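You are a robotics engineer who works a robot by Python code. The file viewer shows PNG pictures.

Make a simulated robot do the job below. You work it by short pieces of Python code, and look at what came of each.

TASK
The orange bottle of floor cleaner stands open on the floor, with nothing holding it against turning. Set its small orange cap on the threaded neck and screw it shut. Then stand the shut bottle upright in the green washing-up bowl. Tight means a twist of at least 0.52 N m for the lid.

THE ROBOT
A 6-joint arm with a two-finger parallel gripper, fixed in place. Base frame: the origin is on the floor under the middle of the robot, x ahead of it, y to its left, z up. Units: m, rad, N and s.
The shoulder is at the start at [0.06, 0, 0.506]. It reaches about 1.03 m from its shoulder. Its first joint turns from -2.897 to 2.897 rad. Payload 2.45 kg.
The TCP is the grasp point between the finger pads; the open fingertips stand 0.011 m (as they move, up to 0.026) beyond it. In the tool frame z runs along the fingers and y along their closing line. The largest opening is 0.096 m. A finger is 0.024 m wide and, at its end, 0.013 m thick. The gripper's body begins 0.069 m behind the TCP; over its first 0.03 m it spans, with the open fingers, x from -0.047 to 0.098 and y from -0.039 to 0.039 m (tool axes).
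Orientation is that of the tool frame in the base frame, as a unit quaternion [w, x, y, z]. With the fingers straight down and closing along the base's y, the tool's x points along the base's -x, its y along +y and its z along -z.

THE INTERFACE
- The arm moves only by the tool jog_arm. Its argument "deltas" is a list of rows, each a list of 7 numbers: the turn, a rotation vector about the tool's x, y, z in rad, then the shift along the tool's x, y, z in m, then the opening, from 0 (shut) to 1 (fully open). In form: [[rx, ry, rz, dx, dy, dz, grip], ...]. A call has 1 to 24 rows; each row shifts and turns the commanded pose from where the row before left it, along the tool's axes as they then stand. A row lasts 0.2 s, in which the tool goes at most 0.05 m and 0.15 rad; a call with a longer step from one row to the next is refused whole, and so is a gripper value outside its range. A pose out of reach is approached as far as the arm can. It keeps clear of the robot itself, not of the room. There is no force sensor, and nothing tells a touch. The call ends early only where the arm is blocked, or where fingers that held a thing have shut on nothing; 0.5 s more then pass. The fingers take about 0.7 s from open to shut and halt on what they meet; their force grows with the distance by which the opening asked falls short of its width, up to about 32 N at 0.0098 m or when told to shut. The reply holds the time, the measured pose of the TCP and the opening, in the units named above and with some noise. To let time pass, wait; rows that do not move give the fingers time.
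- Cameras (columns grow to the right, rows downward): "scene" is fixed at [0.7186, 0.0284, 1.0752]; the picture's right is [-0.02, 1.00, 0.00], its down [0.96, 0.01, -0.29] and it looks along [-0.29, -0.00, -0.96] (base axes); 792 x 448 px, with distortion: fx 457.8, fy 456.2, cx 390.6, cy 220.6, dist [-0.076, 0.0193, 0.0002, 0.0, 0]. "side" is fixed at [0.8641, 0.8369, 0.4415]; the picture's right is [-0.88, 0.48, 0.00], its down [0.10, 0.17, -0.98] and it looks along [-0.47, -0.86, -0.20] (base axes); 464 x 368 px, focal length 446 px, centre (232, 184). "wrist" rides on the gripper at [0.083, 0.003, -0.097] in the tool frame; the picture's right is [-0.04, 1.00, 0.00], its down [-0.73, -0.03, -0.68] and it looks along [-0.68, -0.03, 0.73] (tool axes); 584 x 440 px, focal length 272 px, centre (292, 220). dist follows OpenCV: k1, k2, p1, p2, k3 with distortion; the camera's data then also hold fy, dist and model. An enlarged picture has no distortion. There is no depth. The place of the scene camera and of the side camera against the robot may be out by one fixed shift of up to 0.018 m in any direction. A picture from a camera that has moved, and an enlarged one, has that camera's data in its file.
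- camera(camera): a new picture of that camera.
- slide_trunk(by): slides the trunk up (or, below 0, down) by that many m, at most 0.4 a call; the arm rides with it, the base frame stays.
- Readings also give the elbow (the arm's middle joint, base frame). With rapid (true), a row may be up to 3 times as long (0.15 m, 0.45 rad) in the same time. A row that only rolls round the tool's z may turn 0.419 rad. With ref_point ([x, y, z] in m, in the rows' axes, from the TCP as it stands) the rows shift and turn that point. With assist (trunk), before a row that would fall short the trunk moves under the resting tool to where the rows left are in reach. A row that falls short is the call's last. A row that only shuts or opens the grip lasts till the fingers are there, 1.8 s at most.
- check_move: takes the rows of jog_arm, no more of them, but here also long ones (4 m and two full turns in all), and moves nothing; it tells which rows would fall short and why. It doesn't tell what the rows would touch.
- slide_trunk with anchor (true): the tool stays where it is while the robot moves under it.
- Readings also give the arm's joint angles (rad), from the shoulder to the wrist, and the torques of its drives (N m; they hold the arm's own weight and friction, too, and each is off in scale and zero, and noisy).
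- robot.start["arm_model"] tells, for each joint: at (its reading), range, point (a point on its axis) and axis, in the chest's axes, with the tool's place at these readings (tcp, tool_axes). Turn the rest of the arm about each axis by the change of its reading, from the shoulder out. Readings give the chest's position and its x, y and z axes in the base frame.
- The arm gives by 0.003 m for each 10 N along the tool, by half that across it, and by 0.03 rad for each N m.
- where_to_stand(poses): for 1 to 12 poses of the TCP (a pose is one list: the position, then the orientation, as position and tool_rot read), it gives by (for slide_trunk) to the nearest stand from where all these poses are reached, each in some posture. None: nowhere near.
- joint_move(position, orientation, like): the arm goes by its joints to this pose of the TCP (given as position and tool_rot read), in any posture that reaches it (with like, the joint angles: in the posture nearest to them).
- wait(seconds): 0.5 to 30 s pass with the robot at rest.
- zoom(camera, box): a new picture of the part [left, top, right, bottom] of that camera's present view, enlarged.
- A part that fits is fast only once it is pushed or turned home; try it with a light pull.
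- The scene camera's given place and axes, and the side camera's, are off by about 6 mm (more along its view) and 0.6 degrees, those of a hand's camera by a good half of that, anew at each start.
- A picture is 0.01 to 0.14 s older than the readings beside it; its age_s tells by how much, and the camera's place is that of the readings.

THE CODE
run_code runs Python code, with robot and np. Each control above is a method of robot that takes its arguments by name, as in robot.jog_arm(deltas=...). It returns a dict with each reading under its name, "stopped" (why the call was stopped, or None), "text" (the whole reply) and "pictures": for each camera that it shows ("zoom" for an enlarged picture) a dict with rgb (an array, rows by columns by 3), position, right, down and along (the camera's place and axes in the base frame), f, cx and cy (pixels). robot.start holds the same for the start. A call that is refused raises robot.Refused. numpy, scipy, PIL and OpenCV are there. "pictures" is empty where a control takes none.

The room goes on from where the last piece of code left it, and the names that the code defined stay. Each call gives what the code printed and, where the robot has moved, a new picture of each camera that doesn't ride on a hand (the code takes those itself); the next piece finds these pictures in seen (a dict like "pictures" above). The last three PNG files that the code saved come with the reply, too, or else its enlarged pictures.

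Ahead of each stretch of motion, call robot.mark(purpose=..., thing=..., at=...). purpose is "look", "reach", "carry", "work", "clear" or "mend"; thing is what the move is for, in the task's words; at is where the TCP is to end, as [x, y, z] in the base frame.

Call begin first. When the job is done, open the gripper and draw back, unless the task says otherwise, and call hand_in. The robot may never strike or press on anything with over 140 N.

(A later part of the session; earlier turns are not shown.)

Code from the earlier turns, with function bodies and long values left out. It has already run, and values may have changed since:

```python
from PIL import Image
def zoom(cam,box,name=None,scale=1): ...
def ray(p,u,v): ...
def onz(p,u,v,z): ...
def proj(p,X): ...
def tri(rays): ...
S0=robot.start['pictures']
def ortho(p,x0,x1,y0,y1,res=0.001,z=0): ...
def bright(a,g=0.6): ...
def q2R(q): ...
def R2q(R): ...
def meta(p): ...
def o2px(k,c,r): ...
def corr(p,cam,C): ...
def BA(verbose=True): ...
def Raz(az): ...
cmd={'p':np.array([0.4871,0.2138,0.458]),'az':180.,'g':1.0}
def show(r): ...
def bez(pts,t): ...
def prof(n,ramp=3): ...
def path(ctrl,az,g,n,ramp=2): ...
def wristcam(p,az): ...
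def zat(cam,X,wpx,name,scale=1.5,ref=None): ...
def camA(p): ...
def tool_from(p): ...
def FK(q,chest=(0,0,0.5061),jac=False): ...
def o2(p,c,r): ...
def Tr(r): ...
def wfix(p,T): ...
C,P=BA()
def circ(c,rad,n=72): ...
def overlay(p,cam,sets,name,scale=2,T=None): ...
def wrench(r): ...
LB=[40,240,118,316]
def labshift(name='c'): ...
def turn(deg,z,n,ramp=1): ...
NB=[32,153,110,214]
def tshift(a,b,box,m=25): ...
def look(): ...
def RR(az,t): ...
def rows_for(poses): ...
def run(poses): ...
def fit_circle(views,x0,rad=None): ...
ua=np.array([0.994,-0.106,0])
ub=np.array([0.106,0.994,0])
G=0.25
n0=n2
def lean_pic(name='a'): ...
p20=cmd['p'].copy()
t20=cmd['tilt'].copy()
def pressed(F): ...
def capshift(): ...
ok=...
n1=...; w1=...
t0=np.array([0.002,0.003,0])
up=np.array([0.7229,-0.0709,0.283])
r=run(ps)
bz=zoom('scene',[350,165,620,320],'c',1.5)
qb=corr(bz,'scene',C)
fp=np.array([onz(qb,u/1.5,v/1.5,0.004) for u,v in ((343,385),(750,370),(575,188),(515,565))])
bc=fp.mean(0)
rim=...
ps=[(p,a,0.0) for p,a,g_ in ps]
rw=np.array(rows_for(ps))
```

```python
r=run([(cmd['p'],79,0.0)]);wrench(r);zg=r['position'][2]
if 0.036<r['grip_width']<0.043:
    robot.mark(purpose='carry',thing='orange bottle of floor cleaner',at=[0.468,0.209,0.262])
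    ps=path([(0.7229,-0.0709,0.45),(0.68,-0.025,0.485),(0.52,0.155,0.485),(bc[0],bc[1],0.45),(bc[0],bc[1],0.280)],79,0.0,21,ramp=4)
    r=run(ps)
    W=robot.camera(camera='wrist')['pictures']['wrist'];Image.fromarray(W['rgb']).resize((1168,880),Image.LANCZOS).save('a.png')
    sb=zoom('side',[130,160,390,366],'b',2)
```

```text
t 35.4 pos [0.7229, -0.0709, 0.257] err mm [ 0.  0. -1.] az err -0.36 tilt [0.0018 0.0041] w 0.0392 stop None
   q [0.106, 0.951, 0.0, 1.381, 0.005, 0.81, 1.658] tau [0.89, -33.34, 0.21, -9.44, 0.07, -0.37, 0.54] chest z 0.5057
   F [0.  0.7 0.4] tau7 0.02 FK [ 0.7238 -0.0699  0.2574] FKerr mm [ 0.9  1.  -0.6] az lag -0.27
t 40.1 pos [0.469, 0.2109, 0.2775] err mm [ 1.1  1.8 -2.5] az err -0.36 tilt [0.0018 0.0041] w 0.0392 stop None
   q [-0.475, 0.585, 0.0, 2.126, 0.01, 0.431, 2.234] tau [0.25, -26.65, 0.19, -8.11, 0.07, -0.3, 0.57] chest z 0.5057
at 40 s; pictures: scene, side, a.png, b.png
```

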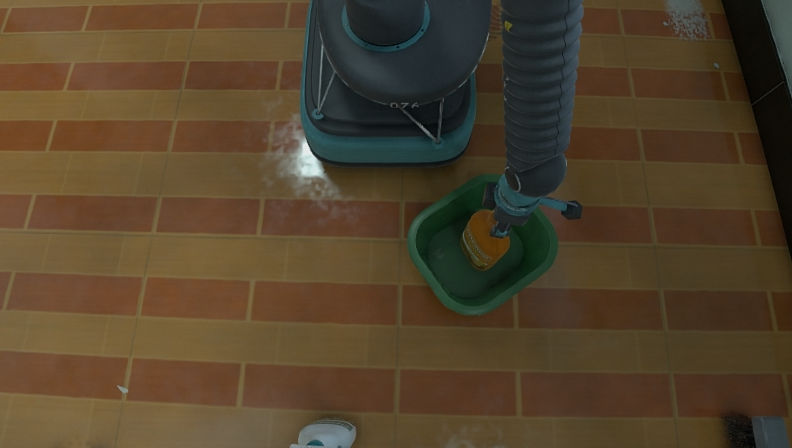

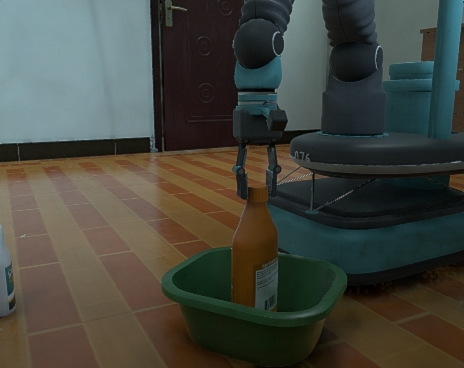

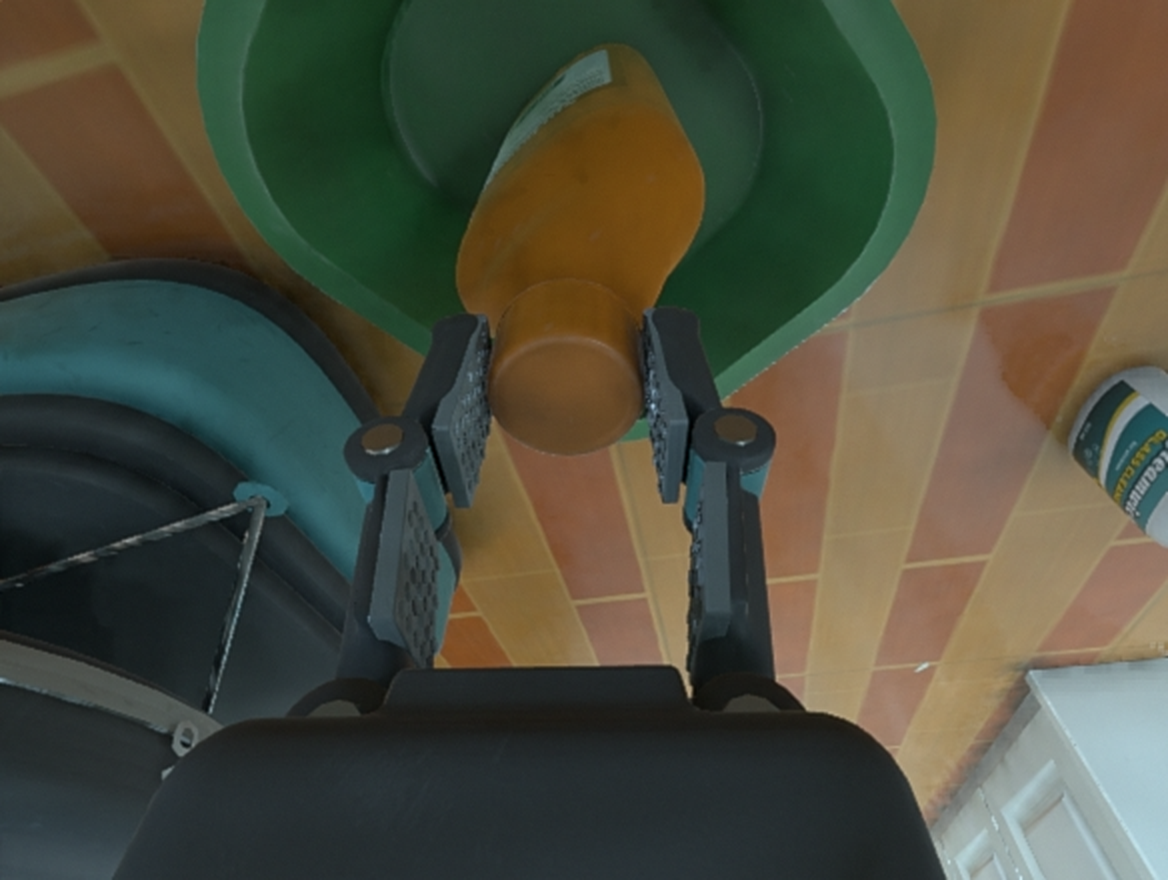

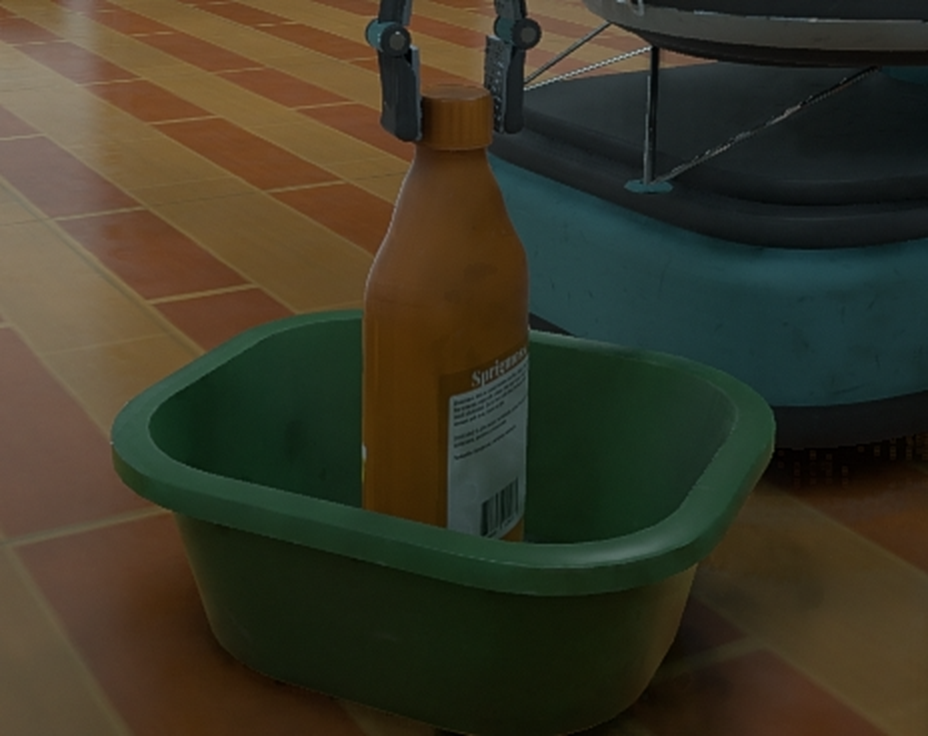

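```python
tau0=np.array(r['joint torques'])
r=run(path([(bc[0],bc[1],0.2605)],79,0.0,5));F,t7=wrench(r)
```

```text
t 41.2 pos [0.4687, 0.2114, 0.2619] err mm [0.8 2.3 1.4] az err -0.36 tilt [0.0031 0.0025] w 0.0392 stop None
   q [-0.475, 0.62, 0.0, 2.126, 0.009, 0.393, 2.236] tau [0.47, -22.78, 0.21, -6.41, -0.03, -0.05, 0.58] chest z 0.5058
   F [0.2 0.6 8.1] tau7 0.01 FK [0.4686 0.211  0.2607] FKerr mm [0.7 1.8 0.2] az lag -0.38
at 41 s; pictures: scene, side
```

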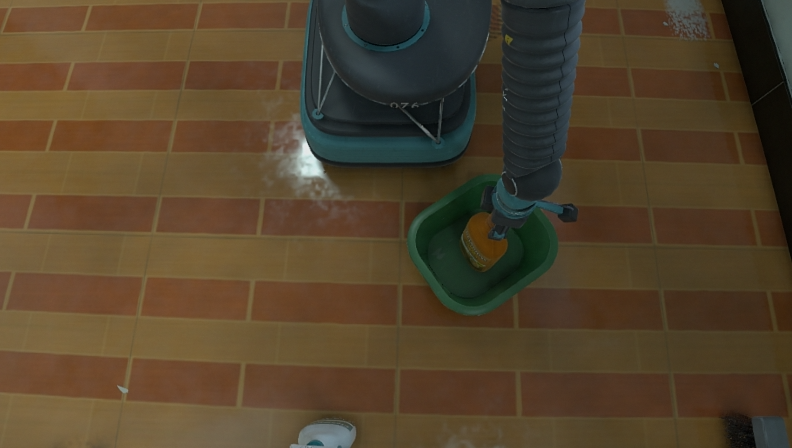

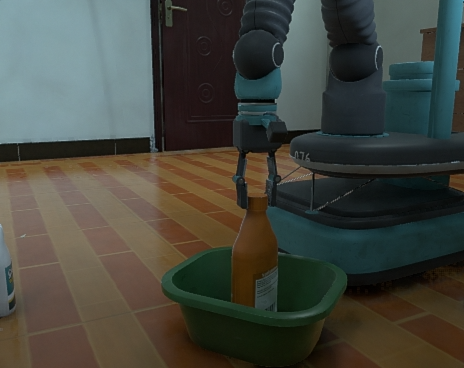

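```python
robot.mark(purpose='clear',thing='orange bottle of floor cleaner',at=[0.468,0.209,0.41])
p0=cmd['p'].copy()
ps=[(p0,79,0.7)]+[(p0+[0,0,0.15*u],79,min(1,0.7+0.5*u)) for u in prof(7,2)]
r=run(ps)
zoom('side',[130,160,390,366],'a',2);zoom('scene',[350,165,620,320],'b',1.5)
zat('wrist',[0.468,0.211,0.24],150,'c');
```

```text
t 43.8 pos [0.4694, 0.2103, 0.41] err mm [ 1.5  1.2 -0.5] az err -0.45 tilt [-0.0053  0.0034] w 0.0956 stop None
   q [-0.471, 0.328, 0.0, 2.072, 0.009, 0.745, 2.234] tau [0.0, -20.42, 0.06, -8.84, 0.12, -0.21, 0.61] chest z 0.5057
at 44 s; pictures: scene, side, a.png, b.png, c.png
```

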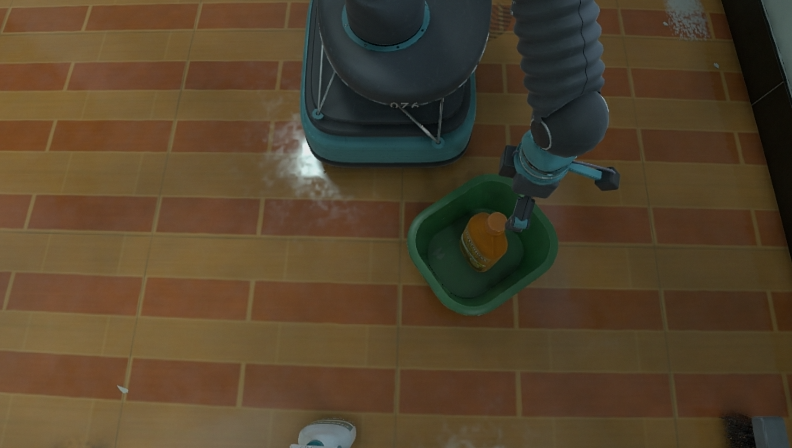

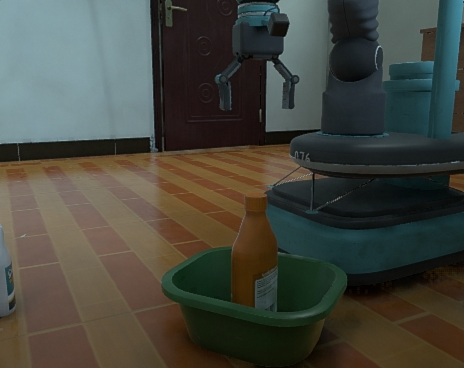

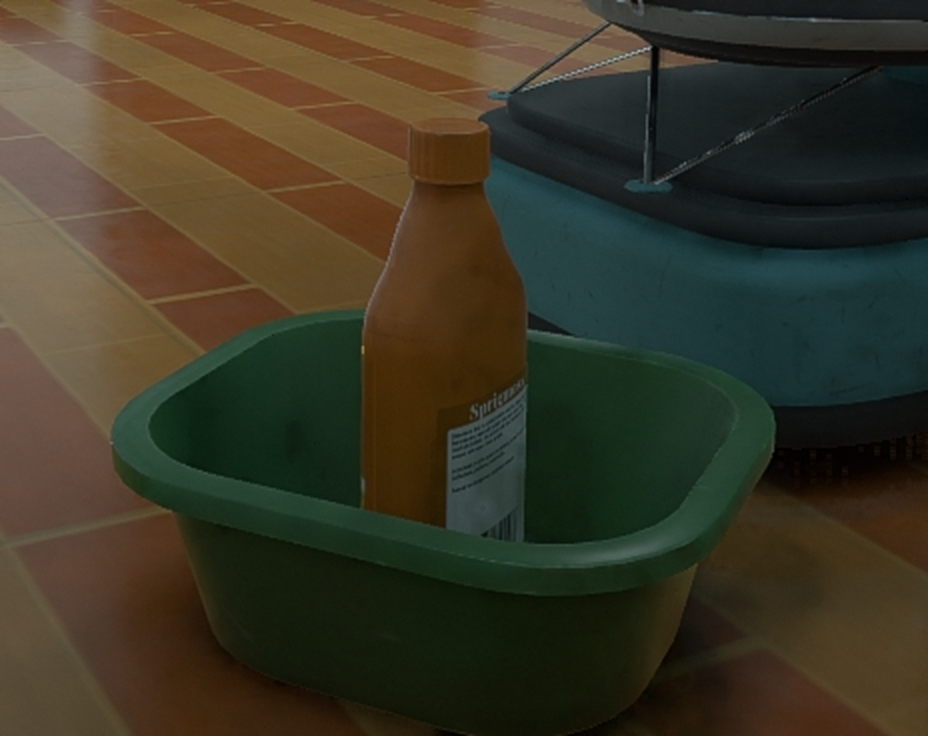

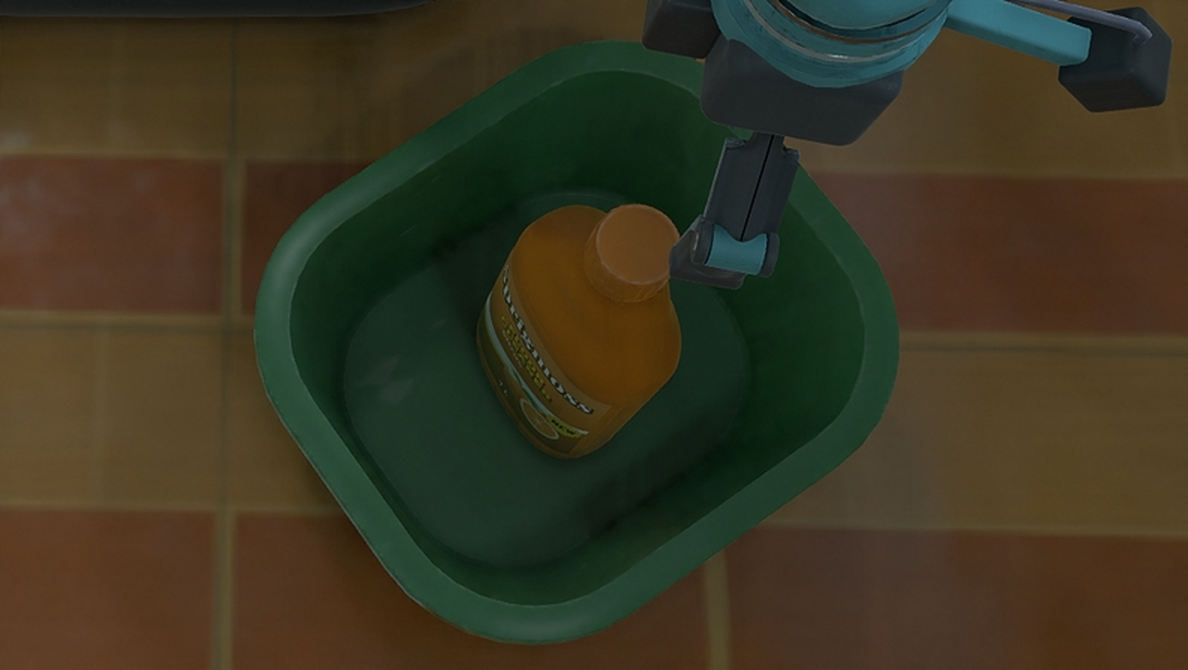

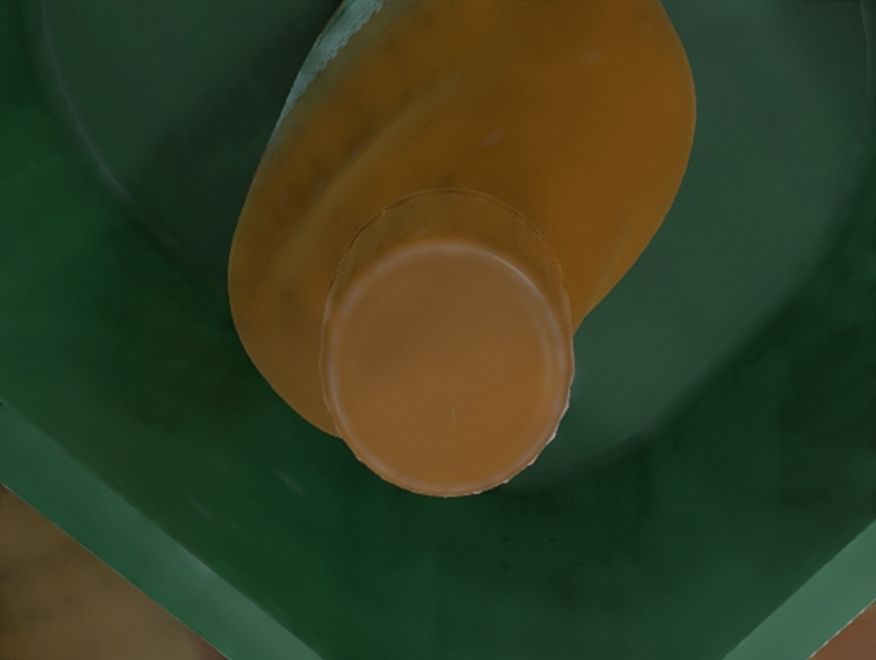

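Request:
hand_in()

```text
Handed in.
```

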